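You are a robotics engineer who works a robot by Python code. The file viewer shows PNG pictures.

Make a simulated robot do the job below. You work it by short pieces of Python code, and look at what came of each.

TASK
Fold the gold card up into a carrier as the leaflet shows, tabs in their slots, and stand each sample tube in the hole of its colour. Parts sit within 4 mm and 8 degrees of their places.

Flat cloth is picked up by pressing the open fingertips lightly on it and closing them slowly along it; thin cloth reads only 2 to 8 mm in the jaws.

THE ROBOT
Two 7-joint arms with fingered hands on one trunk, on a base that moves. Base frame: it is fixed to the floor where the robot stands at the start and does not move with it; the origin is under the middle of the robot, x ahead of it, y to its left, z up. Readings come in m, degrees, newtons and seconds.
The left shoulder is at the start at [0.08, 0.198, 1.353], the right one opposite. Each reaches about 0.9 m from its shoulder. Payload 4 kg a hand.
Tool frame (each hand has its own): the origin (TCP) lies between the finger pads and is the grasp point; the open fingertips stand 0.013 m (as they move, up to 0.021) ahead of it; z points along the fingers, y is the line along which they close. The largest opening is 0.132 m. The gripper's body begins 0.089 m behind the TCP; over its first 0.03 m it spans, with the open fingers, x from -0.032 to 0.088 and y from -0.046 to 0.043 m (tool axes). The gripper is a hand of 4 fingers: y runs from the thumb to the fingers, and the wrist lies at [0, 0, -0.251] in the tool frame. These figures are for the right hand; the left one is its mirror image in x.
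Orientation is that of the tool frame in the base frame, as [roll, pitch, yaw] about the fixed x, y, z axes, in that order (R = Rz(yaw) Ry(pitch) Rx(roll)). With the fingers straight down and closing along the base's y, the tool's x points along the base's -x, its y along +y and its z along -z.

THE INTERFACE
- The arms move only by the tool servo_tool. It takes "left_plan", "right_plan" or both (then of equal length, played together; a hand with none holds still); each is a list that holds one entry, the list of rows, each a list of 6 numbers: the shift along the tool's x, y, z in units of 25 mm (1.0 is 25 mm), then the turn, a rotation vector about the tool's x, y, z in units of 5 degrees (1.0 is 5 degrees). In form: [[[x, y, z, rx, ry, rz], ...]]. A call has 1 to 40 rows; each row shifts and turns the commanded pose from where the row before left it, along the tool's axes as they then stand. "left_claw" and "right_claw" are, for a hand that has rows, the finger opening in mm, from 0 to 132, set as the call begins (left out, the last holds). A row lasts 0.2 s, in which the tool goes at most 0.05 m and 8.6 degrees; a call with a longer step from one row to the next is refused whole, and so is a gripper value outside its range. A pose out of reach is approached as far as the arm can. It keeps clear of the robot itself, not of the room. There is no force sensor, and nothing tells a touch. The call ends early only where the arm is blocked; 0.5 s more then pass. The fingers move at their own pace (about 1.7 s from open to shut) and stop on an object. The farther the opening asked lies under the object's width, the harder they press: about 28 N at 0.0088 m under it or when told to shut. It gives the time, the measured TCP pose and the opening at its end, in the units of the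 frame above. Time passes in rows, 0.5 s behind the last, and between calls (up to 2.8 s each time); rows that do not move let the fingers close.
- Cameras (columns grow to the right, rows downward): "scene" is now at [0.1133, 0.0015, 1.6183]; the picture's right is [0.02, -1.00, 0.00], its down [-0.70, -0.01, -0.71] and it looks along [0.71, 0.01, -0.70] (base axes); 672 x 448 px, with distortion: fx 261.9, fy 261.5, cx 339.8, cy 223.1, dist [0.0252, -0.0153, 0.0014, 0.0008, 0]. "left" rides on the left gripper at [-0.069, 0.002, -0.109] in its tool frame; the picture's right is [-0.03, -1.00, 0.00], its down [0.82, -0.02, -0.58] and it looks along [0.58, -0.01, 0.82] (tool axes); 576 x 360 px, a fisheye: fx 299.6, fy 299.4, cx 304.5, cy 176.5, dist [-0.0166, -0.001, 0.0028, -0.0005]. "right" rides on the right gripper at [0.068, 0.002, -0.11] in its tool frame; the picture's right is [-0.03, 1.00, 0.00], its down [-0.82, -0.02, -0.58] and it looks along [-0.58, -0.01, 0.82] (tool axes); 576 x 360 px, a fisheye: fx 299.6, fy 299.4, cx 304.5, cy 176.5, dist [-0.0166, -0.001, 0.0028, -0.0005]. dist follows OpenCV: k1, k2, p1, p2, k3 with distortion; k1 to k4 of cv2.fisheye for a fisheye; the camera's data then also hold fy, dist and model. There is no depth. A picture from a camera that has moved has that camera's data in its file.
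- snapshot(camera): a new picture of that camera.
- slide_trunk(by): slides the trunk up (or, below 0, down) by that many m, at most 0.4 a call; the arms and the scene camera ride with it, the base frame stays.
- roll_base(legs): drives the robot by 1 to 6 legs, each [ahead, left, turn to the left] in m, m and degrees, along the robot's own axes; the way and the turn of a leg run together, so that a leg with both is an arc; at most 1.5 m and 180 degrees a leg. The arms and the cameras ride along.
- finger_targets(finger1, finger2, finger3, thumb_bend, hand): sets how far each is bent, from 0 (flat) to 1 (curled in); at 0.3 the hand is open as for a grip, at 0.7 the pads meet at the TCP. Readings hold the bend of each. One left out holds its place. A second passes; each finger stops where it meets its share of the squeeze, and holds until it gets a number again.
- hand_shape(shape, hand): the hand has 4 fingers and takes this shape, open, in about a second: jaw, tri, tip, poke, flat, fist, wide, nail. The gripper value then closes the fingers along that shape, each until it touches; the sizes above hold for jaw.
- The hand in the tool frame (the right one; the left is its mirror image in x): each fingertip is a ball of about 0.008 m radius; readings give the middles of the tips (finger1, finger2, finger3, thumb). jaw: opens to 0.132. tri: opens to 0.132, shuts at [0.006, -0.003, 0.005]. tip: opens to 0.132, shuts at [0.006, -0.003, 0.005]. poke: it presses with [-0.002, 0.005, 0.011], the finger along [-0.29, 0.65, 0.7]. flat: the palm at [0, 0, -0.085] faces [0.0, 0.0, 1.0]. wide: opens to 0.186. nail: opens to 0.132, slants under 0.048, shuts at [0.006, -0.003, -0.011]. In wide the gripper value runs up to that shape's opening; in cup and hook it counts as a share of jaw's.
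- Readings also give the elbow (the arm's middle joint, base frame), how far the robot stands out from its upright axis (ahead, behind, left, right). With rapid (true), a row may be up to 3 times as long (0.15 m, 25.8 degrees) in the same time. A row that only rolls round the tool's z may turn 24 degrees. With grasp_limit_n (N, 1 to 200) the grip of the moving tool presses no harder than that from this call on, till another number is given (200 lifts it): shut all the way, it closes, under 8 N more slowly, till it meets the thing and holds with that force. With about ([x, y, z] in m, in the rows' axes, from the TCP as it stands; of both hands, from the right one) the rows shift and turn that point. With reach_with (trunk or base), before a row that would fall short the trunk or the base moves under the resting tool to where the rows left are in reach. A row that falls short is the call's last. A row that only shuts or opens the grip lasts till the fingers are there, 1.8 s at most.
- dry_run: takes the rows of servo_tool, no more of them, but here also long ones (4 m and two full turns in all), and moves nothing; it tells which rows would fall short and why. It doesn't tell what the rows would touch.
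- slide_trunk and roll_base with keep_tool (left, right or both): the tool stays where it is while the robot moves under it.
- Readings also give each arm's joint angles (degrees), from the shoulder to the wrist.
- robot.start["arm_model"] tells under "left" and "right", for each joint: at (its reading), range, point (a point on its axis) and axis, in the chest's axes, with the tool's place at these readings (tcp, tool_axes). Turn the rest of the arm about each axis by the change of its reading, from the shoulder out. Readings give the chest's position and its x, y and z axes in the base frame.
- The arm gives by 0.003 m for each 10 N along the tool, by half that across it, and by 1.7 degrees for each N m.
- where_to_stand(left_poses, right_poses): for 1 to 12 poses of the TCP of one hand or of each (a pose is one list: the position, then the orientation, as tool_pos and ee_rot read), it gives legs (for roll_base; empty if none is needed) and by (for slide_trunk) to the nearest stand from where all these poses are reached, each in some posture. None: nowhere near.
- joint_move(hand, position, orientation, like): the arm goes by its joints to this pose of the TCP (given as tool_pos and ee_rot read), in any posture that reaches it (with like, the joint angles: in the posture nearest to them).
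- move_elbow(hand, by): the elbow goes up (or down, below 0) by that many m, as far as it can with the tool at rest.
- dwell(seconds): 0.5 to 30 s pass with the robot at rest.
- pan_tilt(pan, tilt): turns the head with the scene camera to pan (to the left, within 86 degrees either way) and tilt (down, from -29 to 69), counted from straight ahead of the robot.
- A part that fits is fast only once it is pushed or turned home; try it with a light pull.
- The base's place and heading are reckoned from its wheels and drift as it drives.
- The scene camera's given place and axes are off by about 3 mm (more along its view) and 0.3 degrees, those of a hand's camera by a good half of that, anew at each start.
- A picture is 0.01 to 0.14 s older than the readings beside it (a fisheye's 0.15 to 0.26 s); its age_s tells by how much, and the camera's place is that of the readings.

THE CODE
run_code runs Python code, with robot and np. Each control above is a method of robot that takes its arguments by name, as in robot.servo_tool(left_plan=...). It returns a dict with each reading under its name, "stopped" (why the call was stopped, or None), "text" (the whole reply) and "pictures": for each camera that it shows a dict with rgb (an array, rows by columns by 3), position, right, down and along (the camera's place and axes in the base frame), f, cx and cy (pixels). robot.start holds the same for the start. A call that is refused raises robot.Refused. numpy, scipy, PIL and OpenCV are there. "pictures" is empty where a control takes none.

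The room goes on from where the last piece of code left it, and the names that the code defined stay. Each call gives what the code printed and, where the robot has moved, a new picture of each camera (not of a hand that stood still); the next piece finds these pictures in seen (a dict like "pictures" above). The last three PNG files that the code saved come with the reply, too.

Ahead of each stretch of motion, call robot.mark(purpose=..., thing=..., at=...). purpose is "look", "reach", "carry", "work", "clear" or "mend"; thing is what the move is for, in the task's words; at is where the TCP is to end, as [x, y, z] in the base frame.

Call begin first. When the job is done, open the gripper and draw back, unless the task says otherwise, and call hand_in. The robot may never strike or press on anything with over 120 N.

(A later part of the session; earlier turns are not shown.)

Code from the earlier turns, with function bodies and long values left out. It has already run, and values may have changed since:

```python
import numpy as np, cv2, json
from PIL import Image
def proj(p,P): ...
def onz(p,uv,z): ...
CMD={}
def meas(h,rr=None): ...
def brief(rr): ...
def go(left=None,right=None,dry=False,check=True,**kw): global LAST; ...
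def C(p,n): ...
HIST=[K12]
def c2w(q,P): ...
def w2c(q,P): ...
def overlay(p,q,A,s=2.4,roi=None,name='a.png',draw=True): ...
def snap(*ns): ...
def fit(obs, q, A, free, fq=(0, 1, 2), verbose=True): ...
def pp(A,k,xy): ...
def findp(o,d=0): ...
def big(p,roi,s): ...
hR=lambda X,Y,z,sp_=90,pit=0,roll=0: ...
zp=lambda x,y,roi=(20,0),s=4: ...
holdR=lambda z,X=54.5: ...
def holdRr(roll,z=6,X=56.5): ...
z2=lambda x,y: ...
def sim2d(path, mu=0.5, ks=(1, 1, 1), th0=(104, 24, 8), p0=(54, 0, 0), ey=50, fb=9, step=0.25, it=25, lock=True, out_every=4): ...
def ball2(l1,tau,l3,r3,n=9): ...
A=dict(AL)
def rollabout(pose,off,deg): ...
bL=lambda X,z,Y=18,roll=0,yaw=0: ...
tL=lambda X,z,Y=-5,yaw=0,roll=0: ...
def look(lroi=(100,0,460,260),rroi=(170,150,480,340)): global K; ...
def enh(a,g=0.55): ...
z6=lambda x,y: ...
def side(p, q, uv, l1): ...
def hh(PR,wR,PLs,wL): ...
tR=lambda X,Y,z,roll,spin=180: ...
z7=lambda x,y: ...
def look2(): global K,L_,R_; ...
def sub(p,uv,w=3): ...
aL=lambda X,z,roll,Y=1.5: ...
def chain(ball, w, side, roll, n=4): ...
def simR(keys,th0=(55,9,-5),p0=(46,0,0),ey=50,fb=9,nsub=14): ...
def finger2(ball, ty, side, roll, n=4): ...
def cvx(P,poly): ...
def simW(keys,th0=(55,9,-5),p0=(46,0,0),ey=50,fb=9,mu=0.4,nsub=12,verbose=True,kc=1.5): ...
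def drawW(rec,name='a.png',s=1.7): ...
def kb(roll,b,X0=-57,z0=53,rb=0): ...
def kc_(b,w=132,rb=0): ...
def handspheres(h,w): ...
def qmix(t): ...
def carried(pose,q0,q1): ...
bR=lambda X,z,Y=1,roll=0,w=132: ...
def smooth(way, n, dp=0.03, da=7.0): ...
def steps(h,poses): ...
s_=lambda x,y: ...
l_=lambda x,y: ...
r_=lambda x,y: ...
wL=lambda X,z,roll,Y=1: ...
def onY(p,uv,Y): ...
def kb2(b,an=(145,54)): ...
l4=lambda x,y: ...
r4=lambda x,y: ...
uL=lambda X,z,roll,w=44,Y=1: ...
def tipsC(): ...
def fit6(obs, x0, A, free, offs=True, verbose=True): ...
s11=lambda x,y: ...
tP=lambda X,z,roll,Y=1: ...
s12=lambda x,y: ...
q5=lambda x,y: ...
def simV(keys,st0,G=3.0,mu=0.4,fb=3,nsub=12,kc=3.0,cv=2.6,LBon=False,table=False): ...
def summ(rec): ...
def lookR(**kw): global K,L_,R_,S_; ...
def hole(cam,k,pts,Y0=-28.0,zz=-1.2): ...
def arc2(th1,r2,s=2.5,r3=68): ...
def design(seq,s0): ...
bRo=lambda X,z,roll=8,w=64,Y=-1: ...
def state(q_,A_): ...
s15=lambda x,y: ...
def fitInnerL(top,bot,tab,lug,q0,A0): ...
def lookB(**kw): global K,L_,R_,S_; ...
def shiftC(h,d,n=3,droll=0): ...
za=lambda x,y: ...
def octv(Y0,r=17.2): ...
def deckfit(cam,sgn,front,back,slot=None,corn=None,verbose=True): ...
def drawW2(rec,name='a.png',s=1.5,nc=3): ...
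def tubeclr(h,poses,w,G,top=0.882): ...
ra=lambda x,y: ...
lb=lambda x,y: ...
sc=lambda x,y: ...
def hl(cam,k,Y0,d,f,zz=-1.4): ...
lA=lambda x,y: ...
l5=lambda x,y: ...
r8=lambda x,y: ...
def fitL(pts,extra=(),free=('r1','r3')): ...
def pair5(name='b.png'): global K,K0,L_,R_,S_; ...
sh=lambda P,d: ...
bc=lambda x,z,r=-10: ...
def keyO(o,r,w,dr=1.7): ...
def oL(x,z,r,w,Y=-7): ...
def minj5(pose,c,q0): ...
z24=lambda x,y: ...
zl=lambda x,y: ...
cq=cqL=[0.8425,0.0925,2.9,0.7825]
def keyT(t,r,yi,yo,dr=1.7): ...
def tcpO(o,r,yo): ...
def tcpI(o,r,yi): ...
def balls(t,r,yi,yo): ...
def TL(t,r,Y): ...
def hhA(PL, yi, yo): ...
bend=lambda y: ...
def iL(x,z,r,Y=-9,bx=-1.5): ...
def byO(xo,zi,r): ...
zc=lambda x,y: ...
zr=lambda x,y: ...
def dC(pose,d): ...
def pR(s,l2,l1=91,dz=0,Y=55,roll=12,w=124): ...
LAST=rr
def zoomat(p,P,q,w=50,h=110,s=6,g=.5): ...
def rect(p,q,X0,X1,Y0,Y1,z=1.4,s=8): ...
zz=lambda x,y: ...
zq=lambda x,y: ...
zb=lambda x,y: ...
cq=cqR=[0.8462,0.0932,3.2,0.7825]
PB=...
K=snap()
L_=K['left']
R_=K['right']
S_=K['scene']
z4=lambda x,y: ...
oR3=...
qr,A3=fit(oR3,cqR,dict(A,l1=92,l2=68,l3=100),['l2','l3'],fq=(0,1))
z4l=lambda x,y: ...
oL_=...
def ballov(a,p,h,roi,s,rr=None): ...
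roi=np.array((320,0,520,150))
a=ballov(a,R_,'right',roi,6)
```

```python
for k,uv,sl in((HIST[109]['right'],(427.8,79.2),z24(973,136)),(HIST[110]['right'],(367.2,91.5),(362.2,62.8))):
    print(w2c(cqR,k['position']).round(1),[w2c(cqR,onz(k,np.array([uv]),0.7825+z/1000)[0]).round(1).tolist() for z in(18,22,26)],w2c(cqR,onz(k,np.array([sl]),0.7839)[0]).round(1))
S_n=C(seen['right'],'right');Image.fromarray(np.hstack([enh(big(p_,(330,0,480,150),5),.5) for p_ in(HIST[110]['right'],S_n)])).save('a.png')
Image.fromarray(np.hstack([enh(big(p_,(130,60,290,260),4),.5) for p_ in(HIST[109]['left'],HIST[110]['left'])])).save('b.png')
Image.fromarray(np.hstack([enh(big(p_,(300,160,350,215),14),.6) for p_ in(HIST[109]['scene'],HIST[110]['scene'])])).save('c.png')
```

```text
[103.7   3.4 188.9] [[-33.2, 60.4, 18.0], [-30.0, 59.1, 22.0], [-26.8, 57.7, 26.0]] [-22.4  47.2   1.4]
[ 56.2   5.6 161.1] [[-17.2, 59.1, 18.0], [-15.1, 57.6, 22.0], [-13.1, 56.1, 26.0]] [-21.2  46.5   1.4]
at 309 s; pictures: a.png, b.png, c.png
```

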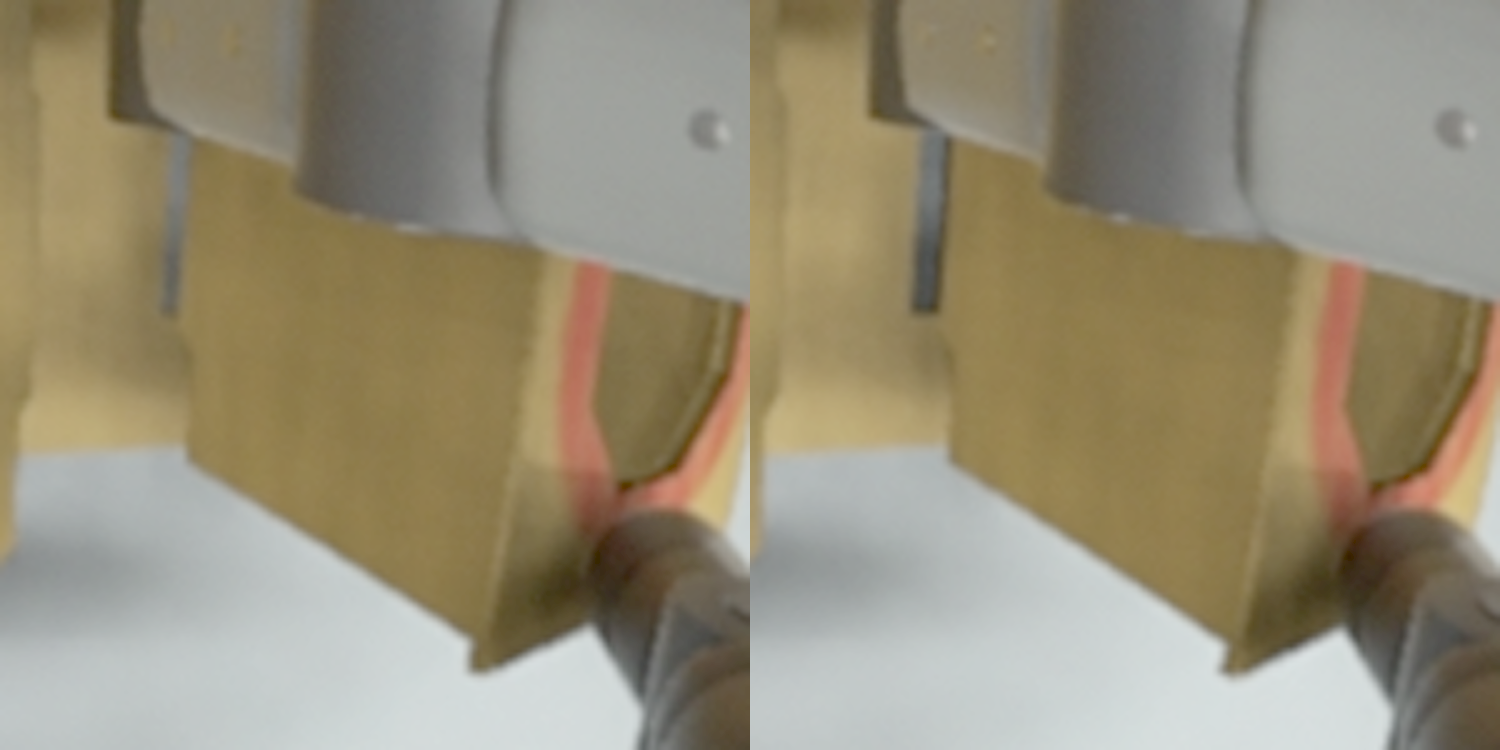

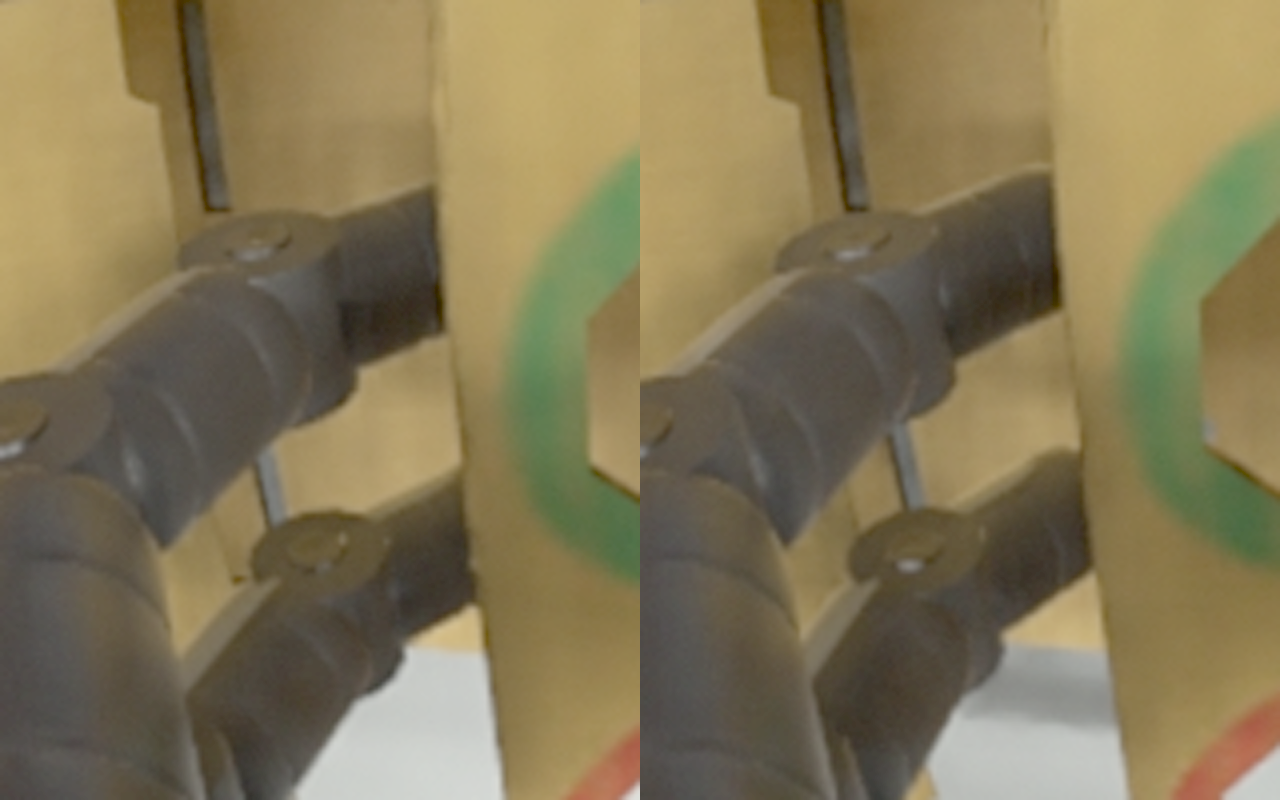

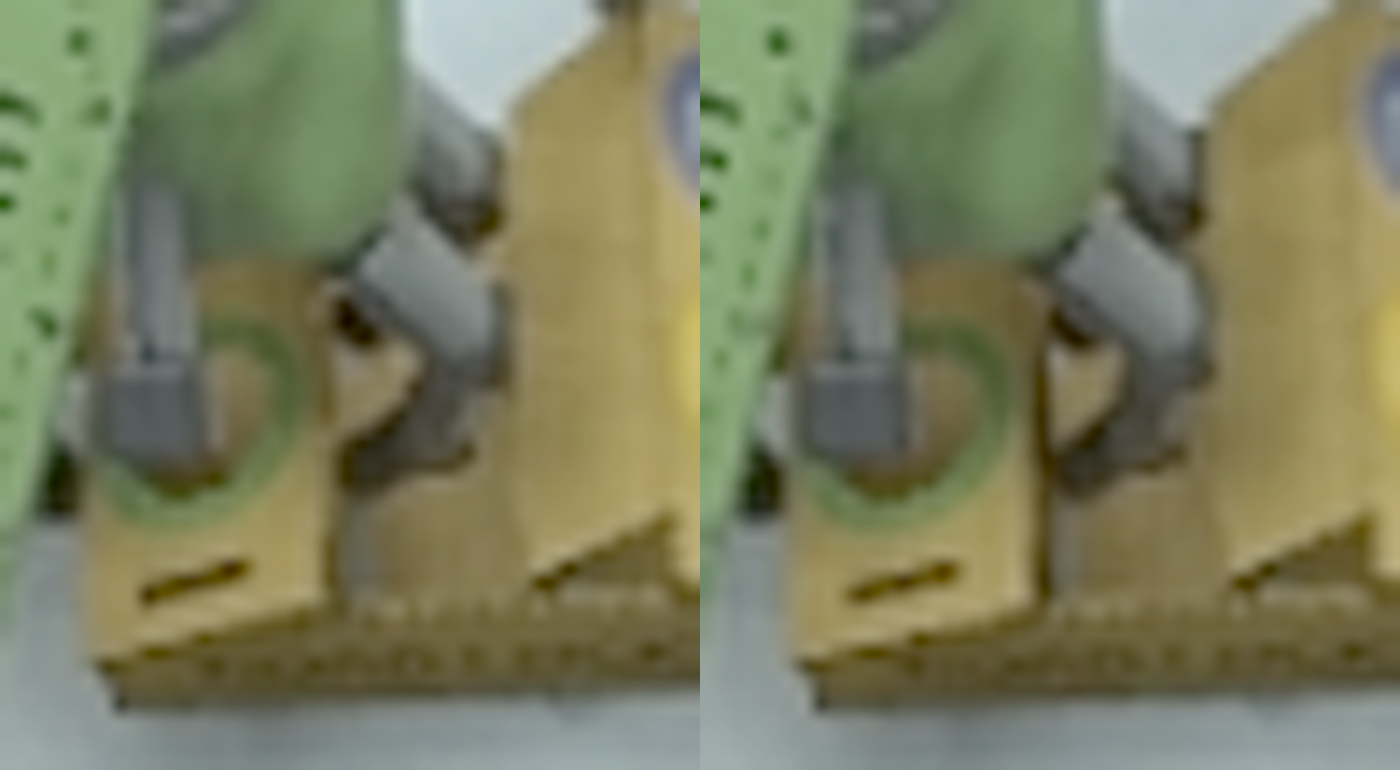

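```python
Sn=C(seen['scene'],'scene');qs=[0.8475,0.0905,3.0,0.7825]
ims=[enh(big(Sn,(295,160,370,220),10),.6)]+[enh(overlay(Sn,qs,dict(A,l1=91,l2=67.5,l3=l3_),10,roi=(295,160,370,220),name=None),.6) for l3_ in(100,110)]
ims.append(enh(big(HIST[109]['scene'],(295,160,370,220),10),.6))
Image.fromarray(np.vstack([np.hstack(ims[:2]),np.hstack(ims[2:])])).save('a.png')
print(w2c(cqR,Sn['position']),seen['right'].get('age_s'),seen['left'].get('age_s'))
Ln=C(seen['left'],'left')
Image.fromarray(np.hstack([enh(big(p_,(200,0,300,310),5),.45) for p_ in(HIST[109]['left'],HIST[110]['left'],Ln)])).save('b.png')
```

```text
[  -3.7402 -419.9427  704.1692] 0.174 0.215
at 309 s; pictures: a.png, b.png
```

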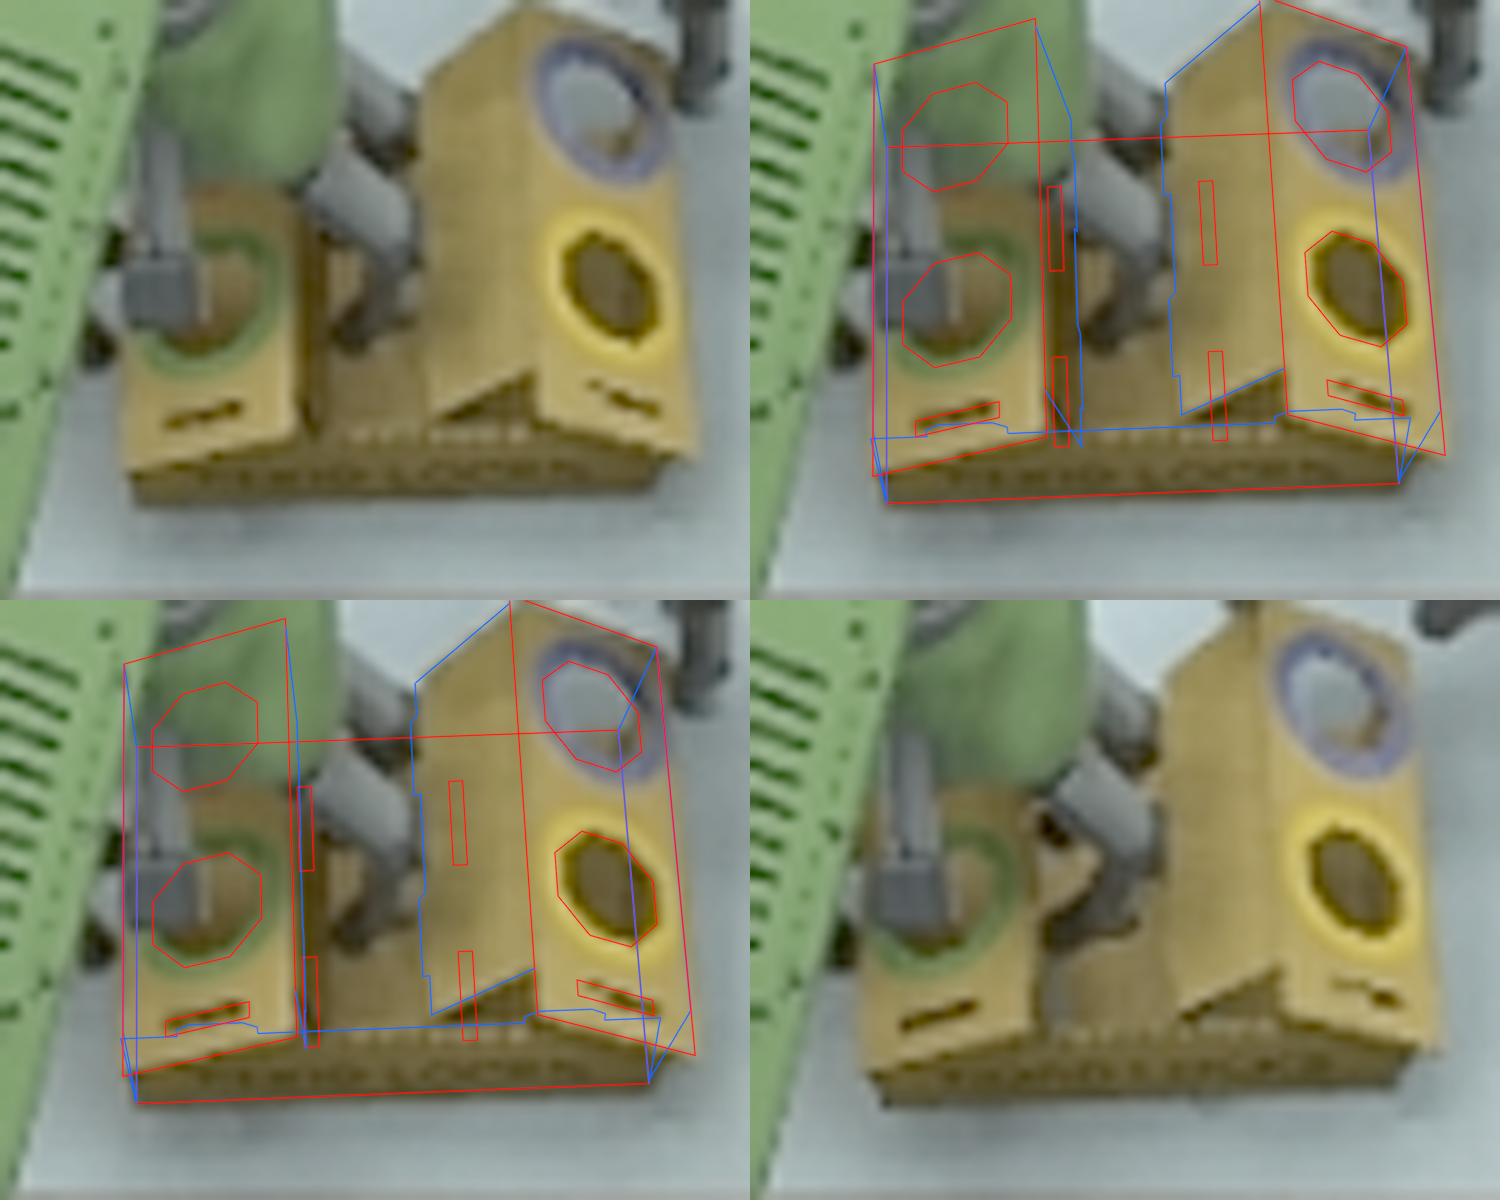

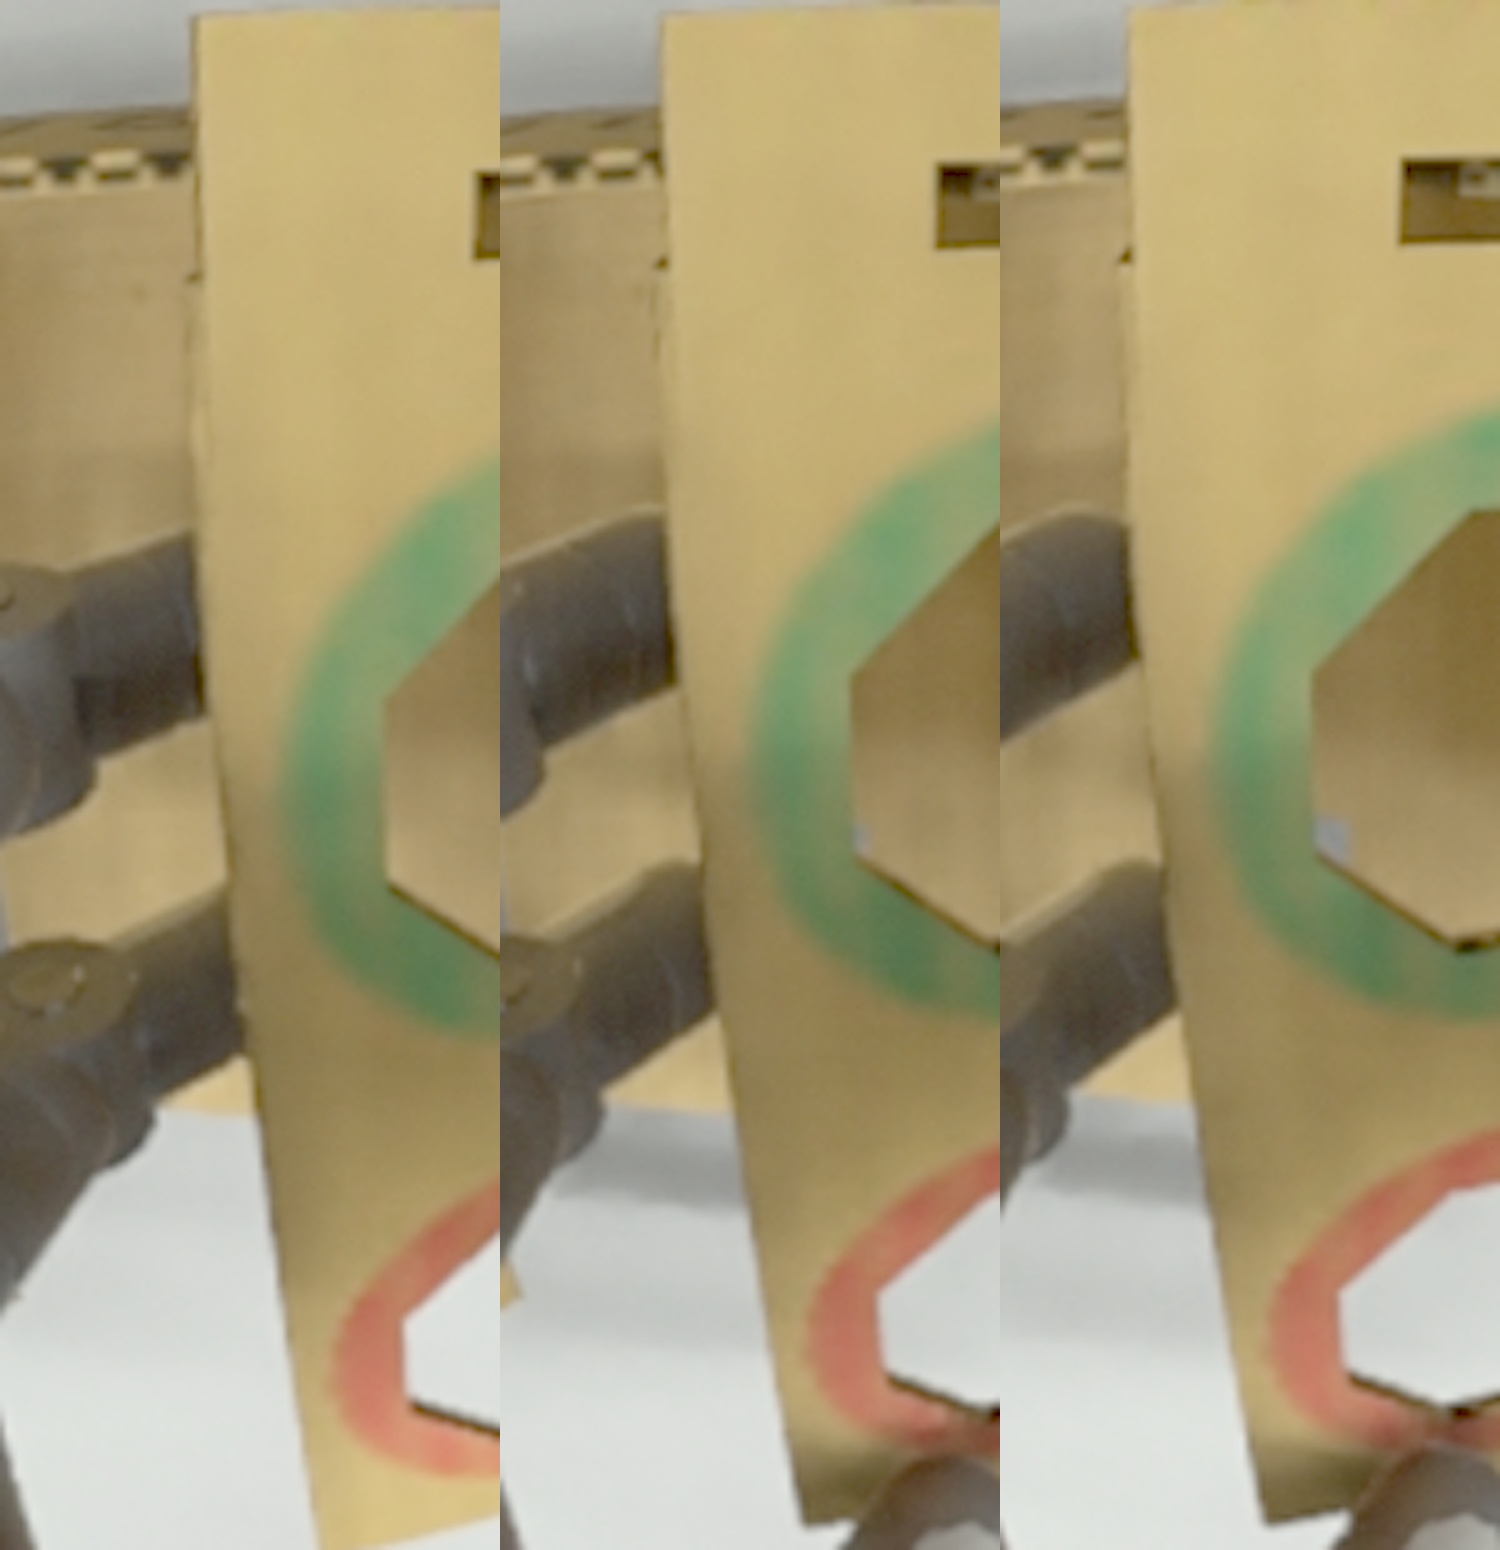

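```python
rr=robot.snapshot(camera='right');print(rr['text'][:1500])
K=snap();L_=K['left'];R_=K['right'];S_=K['scene']
Image.fromarray(np.hstack([enh(big(p_,(330,0,480,150),5),.5) for p_ in(S_n,R_)])).save('a.png')
Image.fromarray(enh(big(L_,(100,0,480,330),3.5),.55)).save('b.png')
Image.fromarray(enh(big(S_,(295,160,370,220),12),.6)).save('c.png')
```

```text
taken
at 309 s; pictures: a.png, b.png, c.png
```

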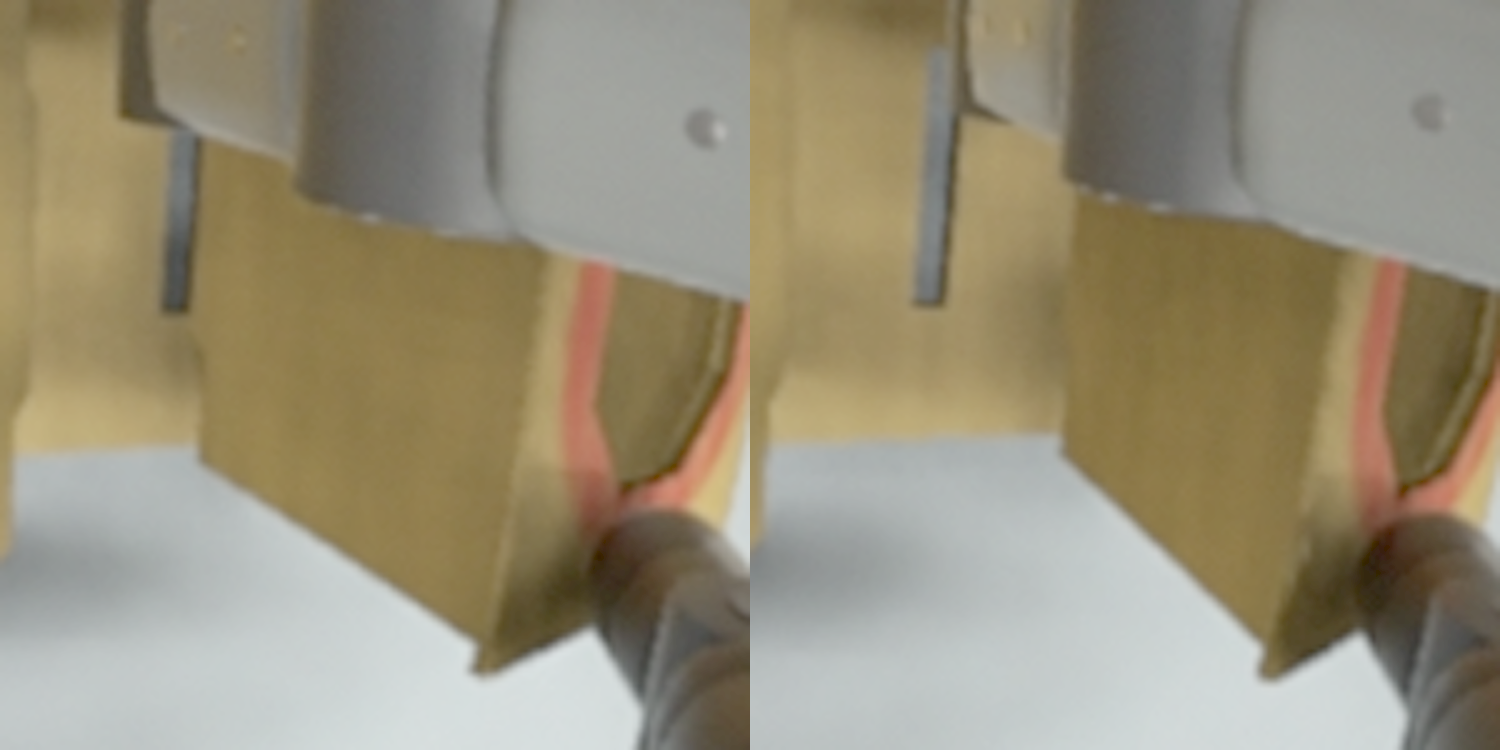

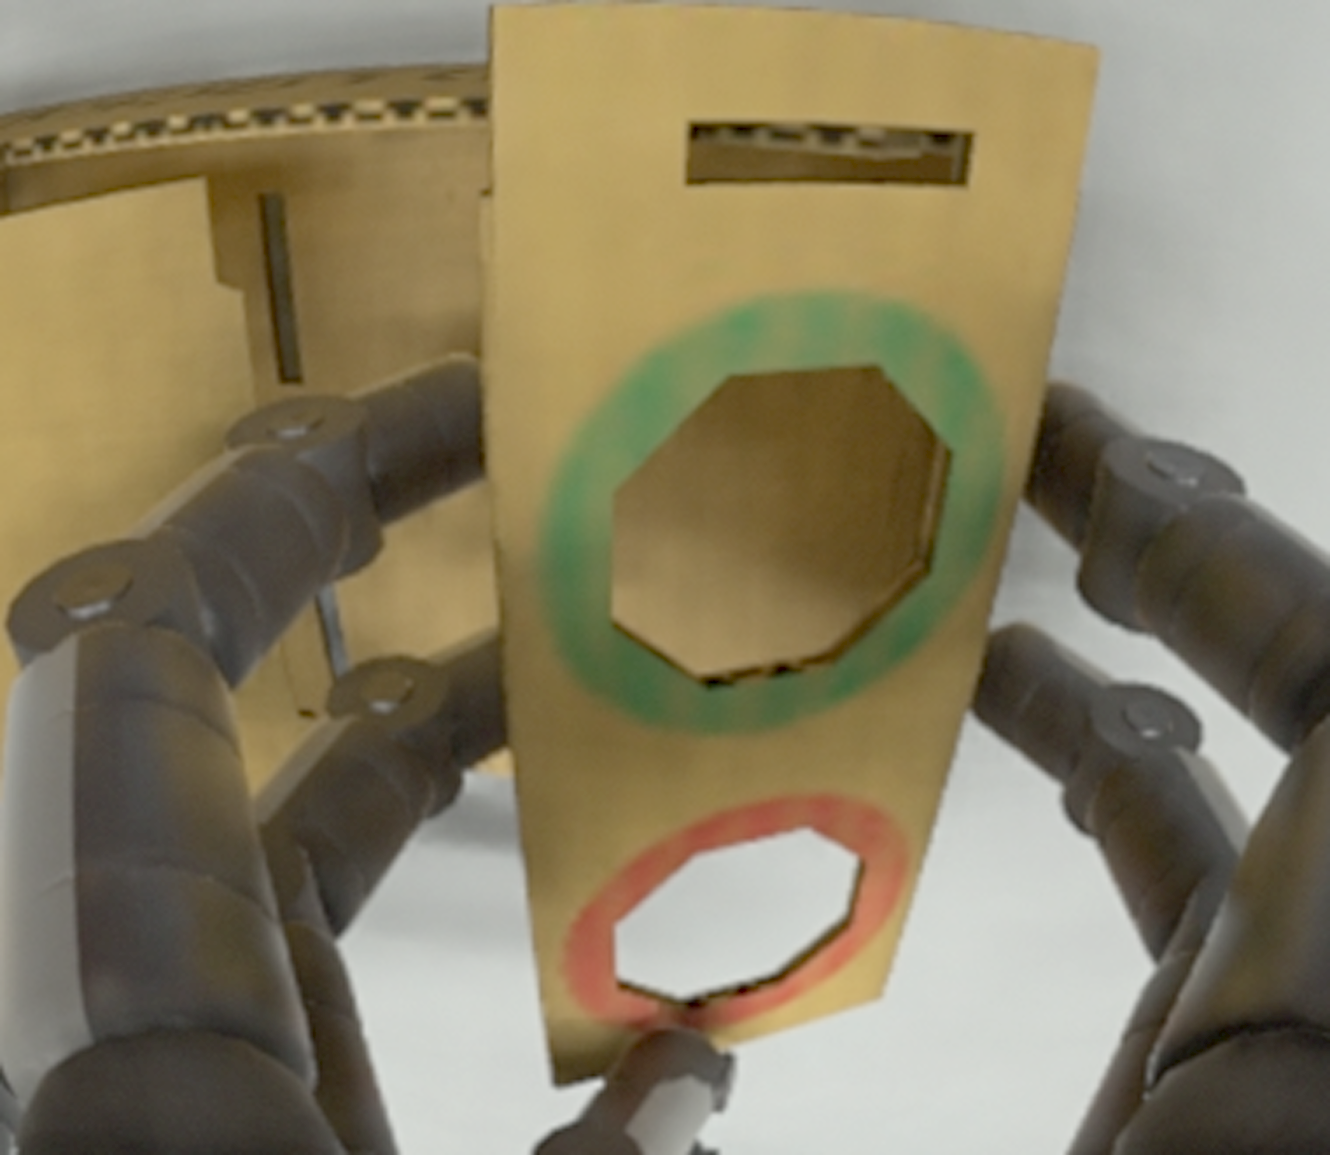

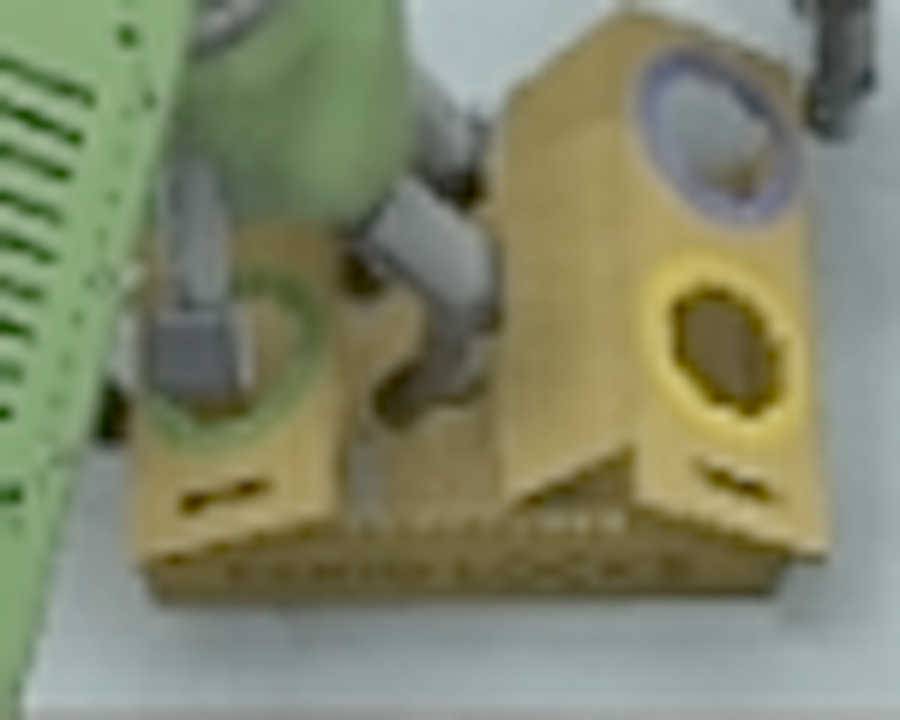

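```python
robot.mark(purpose='work',thing='left inner wall of the gold card',at=CMD['left'][0].tolist())
rr=robot.finger_targets(finger1=0.52,finger2=0.52,hand='left');LAST=rr;print(rr['time_s'],rr['left_bend'],rr['left_fingertips'])
rr=robot.dwell(seconds=0.5);LAST=rr;print(rr['time_s'],rr['left_bend'],rr['left_fingertips']);brief(rr)
K=snap();L_=K['left'];R_=K['right'];S_=K['scene'];tipsC()
Image.fromarray(enh(big(R_,(300,0,500,150),6),.5)).save('a.png')
Image.fromarray(enh(big(L_,(100,0,480,330),3.5),.55)).save('b.png')
Image.fromarray(enh(big(S_,(295,160,370,220),12),.6)).save('c.png')
```

```text
310.7 [0.52, 0.52, 0.51, 0.47] [[-0.0181, 0.0387, 0.0048], [0.0181, 0.0389, 0.0047], [0.018, -0.0382, 0.0054], [-0.0174, -0.0399, 0.0026]]
311.2 [0.52, 0.54, 0.51, 0.47] [[-0.0181, 0.0387, 0.0048], [0.018, 0.0353, 0.0036], [0.018, -0.0382, 0.0054], [-0.018, -0.0413, 0.0029]]
t 311.2 stopped None
  left pos [ 1.221  -0.5337  0.8188] err mm [-2.   0.9 -0.5] deg [-0. -0. -0.] w 0.0638 q [-15.5, -0.6, 43.0, 70.4, 125.9, 145.4, 51.4]
  right pos [ 1.3263 -0.4886  0.8351] err mm [-1.4  1.9 -0.2] deg [-0.1  0.1 -0.1] w 0.1315 q [-13.6, 28.4, 16.6, 64.3, 145.6, 134.4, 55.5]
left [[-9.6, -27.6, 34.2], [-12.8, 8.5, 35.2], [-86.0, 9.0, 28.2], [-89.5, -27.0, 30.5]]
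right [[-41.6, 55.6, 66.6], [-42.5, 91.7, 66.2], [100.6, 91.8, 27.3], [99.2, 55.9, 27.2]]
at 311 s; pictures: scene, left, a.png, b.png, c.png
```

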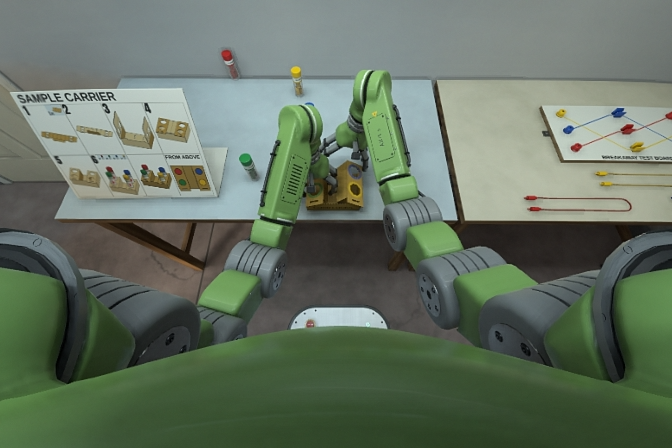

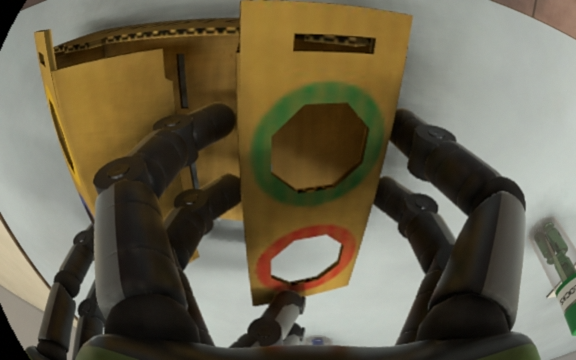

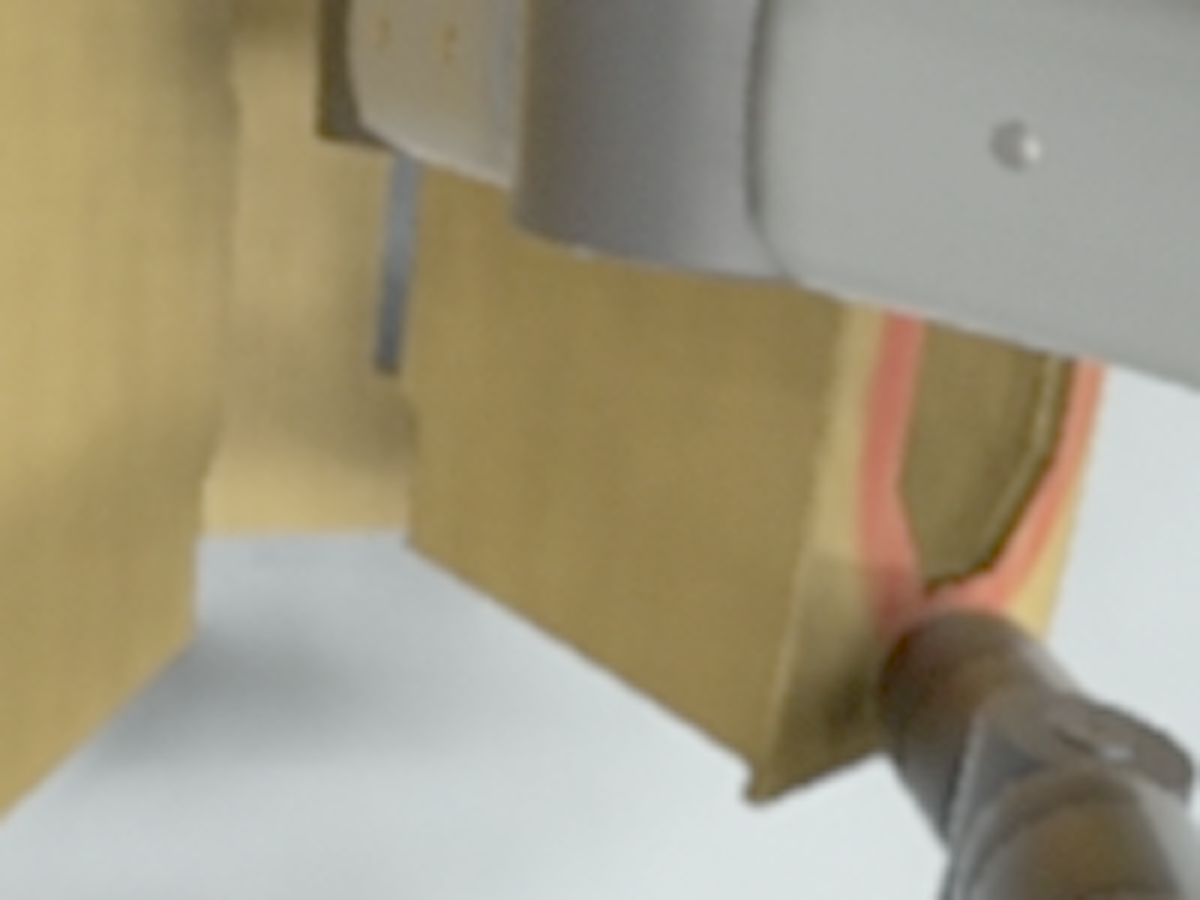

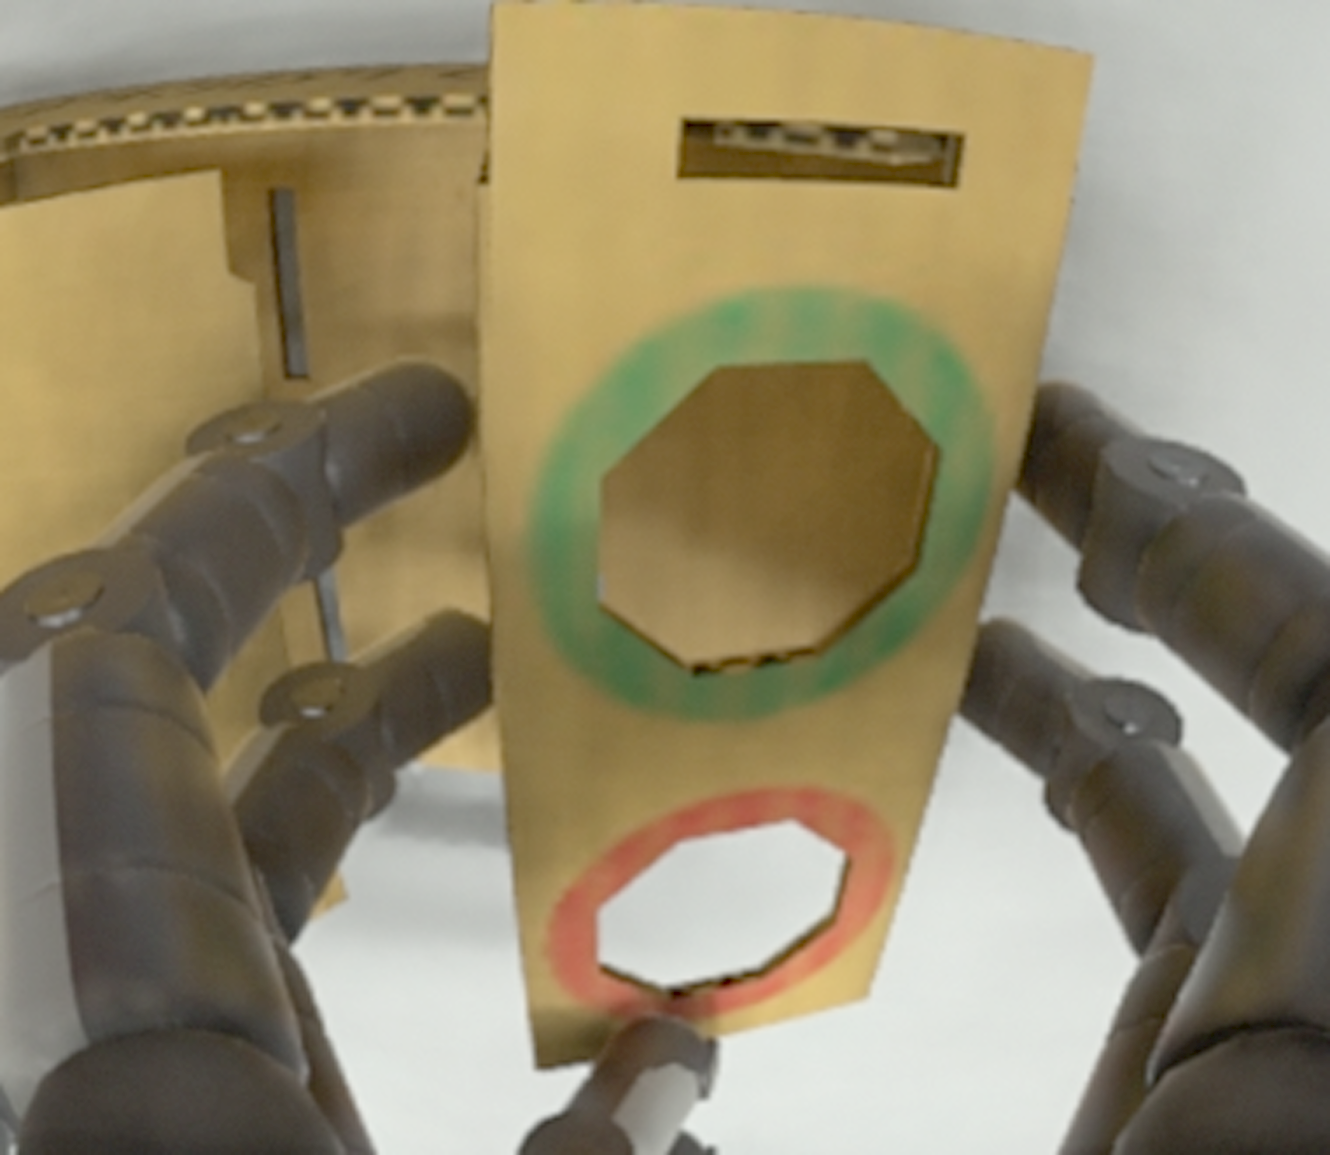

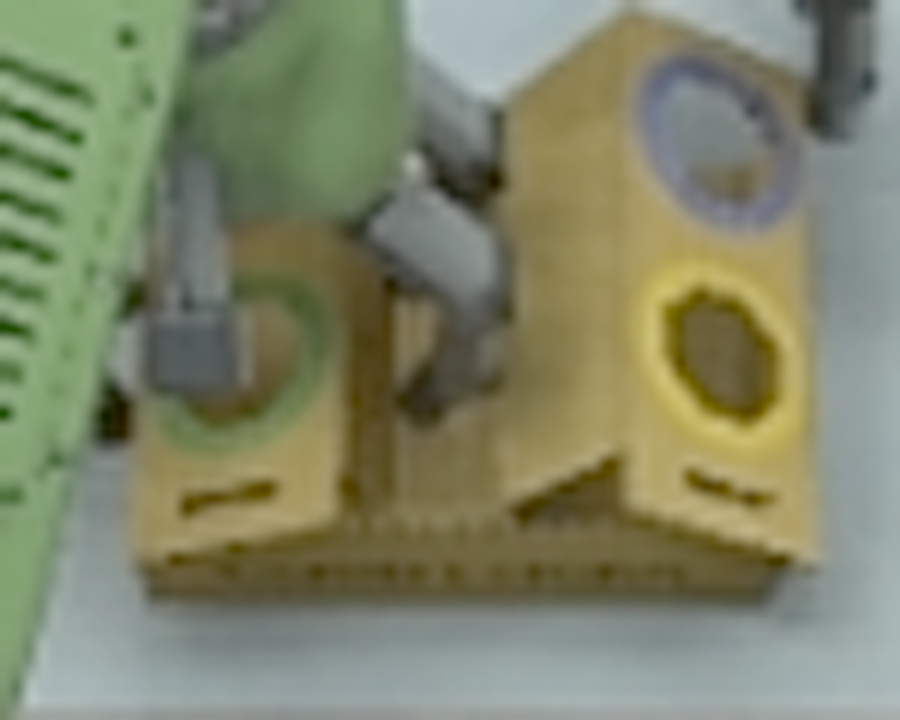

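```python
import inspect
names=['go','traj','smooth','steps','shiftC','dC','sync','after','meas','HP','c2w','w2c','bR','pR','oL','TL','iL','tcpI','tcpO','bend','rollabout','show','clear','hh','tipsC','snap','C','overlay','ballov','rect','big','enh','z24','hl','fit','pp','outl','proj','onz','tri','brief']
import dis, types
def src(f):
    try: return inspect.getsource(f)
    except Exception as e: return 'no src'
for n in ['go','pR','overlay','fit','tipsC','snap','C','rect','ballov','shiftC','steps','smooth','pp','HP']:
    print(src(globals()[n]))
P=snap('scene','left','right')
print(type(P), P.keys() if hasattr(P,'keys') else len(P))
print(tipsC())
```

```text
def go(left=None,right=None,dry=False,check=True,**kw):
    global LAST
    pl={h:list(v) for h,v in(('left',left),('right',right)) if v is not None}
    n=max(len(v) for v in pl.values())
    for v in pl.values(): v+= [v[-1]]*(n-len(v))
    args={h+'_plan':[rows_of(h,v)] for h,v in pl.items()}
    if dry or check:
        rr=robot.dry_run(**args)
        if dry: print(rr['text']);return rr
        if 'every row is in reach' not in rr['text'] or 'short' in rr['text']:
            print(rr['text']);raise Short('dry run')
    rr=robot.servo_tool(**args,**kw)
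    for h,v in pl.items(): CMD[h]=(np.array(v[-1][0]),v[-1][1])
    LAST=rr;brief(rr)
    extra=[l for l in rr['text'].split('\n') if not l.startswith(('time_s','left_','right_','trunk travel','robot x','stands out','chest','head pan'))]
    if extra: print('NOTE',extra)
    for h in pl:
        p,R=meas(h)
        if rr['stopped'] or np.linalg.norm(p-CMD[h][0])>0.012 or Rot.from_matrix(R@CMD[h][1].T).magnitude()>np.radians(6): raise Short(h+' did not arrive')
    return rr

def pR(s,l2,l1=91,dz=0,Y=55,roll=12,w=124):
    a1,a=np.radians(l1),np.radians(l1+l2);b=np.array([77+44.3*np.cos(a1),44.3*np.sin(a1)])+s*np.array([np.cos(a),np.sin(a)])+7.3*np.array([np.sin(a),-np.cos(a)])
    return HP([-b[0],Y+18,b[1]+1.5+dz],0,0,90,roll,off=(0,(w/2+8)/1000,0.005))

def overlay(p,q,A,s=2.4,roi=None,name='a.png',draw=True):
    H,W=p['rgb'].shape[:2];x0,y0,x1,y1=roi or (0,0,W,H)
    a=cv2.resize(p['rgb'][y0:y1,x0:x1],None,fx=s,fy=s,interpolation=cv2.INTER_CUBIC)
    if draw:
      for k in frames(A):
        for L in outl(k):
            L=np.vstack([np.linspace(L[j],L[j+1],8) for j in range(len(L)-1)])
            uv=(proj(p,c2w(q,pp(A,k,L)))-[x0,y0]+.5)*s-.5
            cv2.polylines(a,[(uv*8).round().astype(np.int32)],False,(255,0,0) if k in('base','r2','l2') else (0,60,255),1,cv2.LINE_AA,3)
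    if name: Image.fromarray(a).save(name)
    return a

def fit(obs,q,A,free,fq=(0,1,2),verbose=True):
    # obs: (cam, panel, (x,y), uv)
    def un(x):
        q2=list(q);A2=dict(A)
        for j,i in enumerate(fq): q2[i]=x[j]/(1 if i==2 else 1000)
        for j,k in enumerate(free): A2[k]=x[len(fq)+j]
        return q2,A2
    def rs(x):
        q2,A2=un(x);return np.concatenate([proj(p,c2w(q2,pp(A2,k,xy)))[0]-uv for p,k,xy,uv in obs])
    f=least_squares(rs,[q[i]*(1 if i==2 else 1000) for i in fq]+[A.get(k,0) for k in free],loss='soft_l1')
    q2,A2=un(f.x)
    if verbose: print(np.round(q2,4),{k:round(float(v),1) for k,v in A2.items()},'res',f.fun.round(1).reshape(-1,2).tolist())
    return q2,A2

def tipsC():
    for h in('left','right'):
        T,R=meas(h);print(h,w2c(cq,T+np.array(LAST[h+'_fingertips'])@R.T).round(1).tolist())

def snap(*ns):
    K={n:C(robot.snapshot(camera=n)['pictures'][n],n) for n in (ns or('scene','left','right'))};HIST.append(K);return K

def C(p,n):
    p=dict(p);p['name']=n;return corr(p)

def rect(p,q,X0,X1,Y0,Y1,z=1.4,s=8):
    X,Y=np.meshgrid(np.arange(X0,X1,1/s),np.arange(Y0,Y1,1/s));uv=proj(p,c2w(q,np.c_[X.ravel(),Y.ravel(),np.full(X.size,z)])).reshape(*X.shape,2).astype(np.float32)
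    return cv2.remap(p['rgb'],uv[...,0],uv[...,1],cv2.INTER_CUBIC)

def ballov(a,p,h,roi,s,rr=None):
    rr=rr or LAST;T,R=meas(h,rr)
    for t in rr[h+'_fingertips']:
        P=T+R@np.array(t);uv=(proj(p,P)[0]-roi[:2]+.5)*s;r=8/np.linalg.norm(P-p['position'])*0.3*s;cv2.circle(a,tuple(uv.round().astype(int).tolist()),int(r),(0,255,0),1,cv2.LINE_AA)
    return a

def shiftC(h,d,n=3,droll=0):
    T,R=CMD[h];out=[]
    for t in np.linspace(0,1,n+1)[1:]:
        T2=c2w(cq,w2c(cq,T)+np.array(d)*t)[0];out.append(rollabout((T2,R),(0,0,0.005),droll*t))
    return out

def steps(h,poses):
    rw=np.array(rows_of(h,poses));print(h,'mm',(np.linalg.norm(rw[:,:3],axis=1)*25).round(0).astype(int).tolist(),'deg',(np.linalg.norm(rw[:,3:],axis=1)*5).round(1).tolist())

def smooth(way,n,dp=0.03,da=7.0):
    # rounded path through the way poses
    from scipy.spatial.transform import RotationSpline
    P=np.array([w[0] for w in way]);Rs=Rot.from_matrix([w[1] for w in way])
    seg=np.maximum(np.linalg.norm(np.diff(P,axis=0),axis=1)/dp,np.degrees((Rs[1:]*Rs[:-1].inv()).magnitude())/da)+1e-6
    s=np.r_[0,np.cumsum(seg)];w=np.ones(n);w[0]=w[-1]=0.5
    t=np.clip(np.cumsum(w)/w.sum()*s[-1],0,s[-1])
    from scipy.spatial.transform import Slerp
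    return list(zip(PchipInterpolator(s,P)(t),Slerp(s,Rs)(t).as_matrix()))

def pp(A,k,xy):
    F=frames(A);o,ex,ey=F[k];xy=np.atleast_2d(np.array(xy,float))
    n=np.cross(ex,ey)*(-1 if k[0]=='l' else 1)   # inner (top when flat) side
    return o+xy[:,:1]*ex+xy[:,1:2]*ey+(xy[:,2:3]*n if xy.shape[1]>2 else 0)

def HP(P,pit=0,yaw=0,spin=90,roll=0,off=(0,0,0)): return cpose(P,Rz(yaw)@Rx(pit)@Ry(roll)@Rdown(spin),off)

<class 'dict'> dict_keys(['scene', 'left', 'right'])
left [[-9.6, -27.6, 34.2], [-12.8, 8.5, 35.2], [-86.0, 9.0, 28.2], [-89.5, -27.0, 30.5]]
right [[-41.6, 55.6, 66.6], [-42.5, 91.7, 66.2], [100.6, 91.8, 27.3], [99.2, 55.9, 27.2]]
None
at 311 s; pictures: none, as the robot has not moved
```

```python
A.update(l1=91.5,l2=69,l3=99)
K=P
for n in K: print(n,K[n]['rgb'].shape, w2c(cq,K[n]['position']).round(0))
uv=proj(K['scene'],c2w(cq,[[0,0,0]]))[0];print(uv)
roi=(int(uv[0])-80,int(uv[1])-60,int(uv[0])+80,int(uv[1])+60)
a=overlay(K['scene'],cq,A,s=7,roi=roi,name='a.png',draw=False)
overlay(K['left'],cqL,A,s=2.4,name='b.png')
overlay(K['right'],cqR,A,s=2.4,name='c.png')
```

```text
scene (448, 672, 3) [  -4. -420.  704.]
left (360, 576, 3) [-54. -79. 144.]
right (360, 576, 3) [ 56.   6. 161.]
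[332.6312 189.8268]
at 311 s; pictures: a.png, b.png, c.png
```

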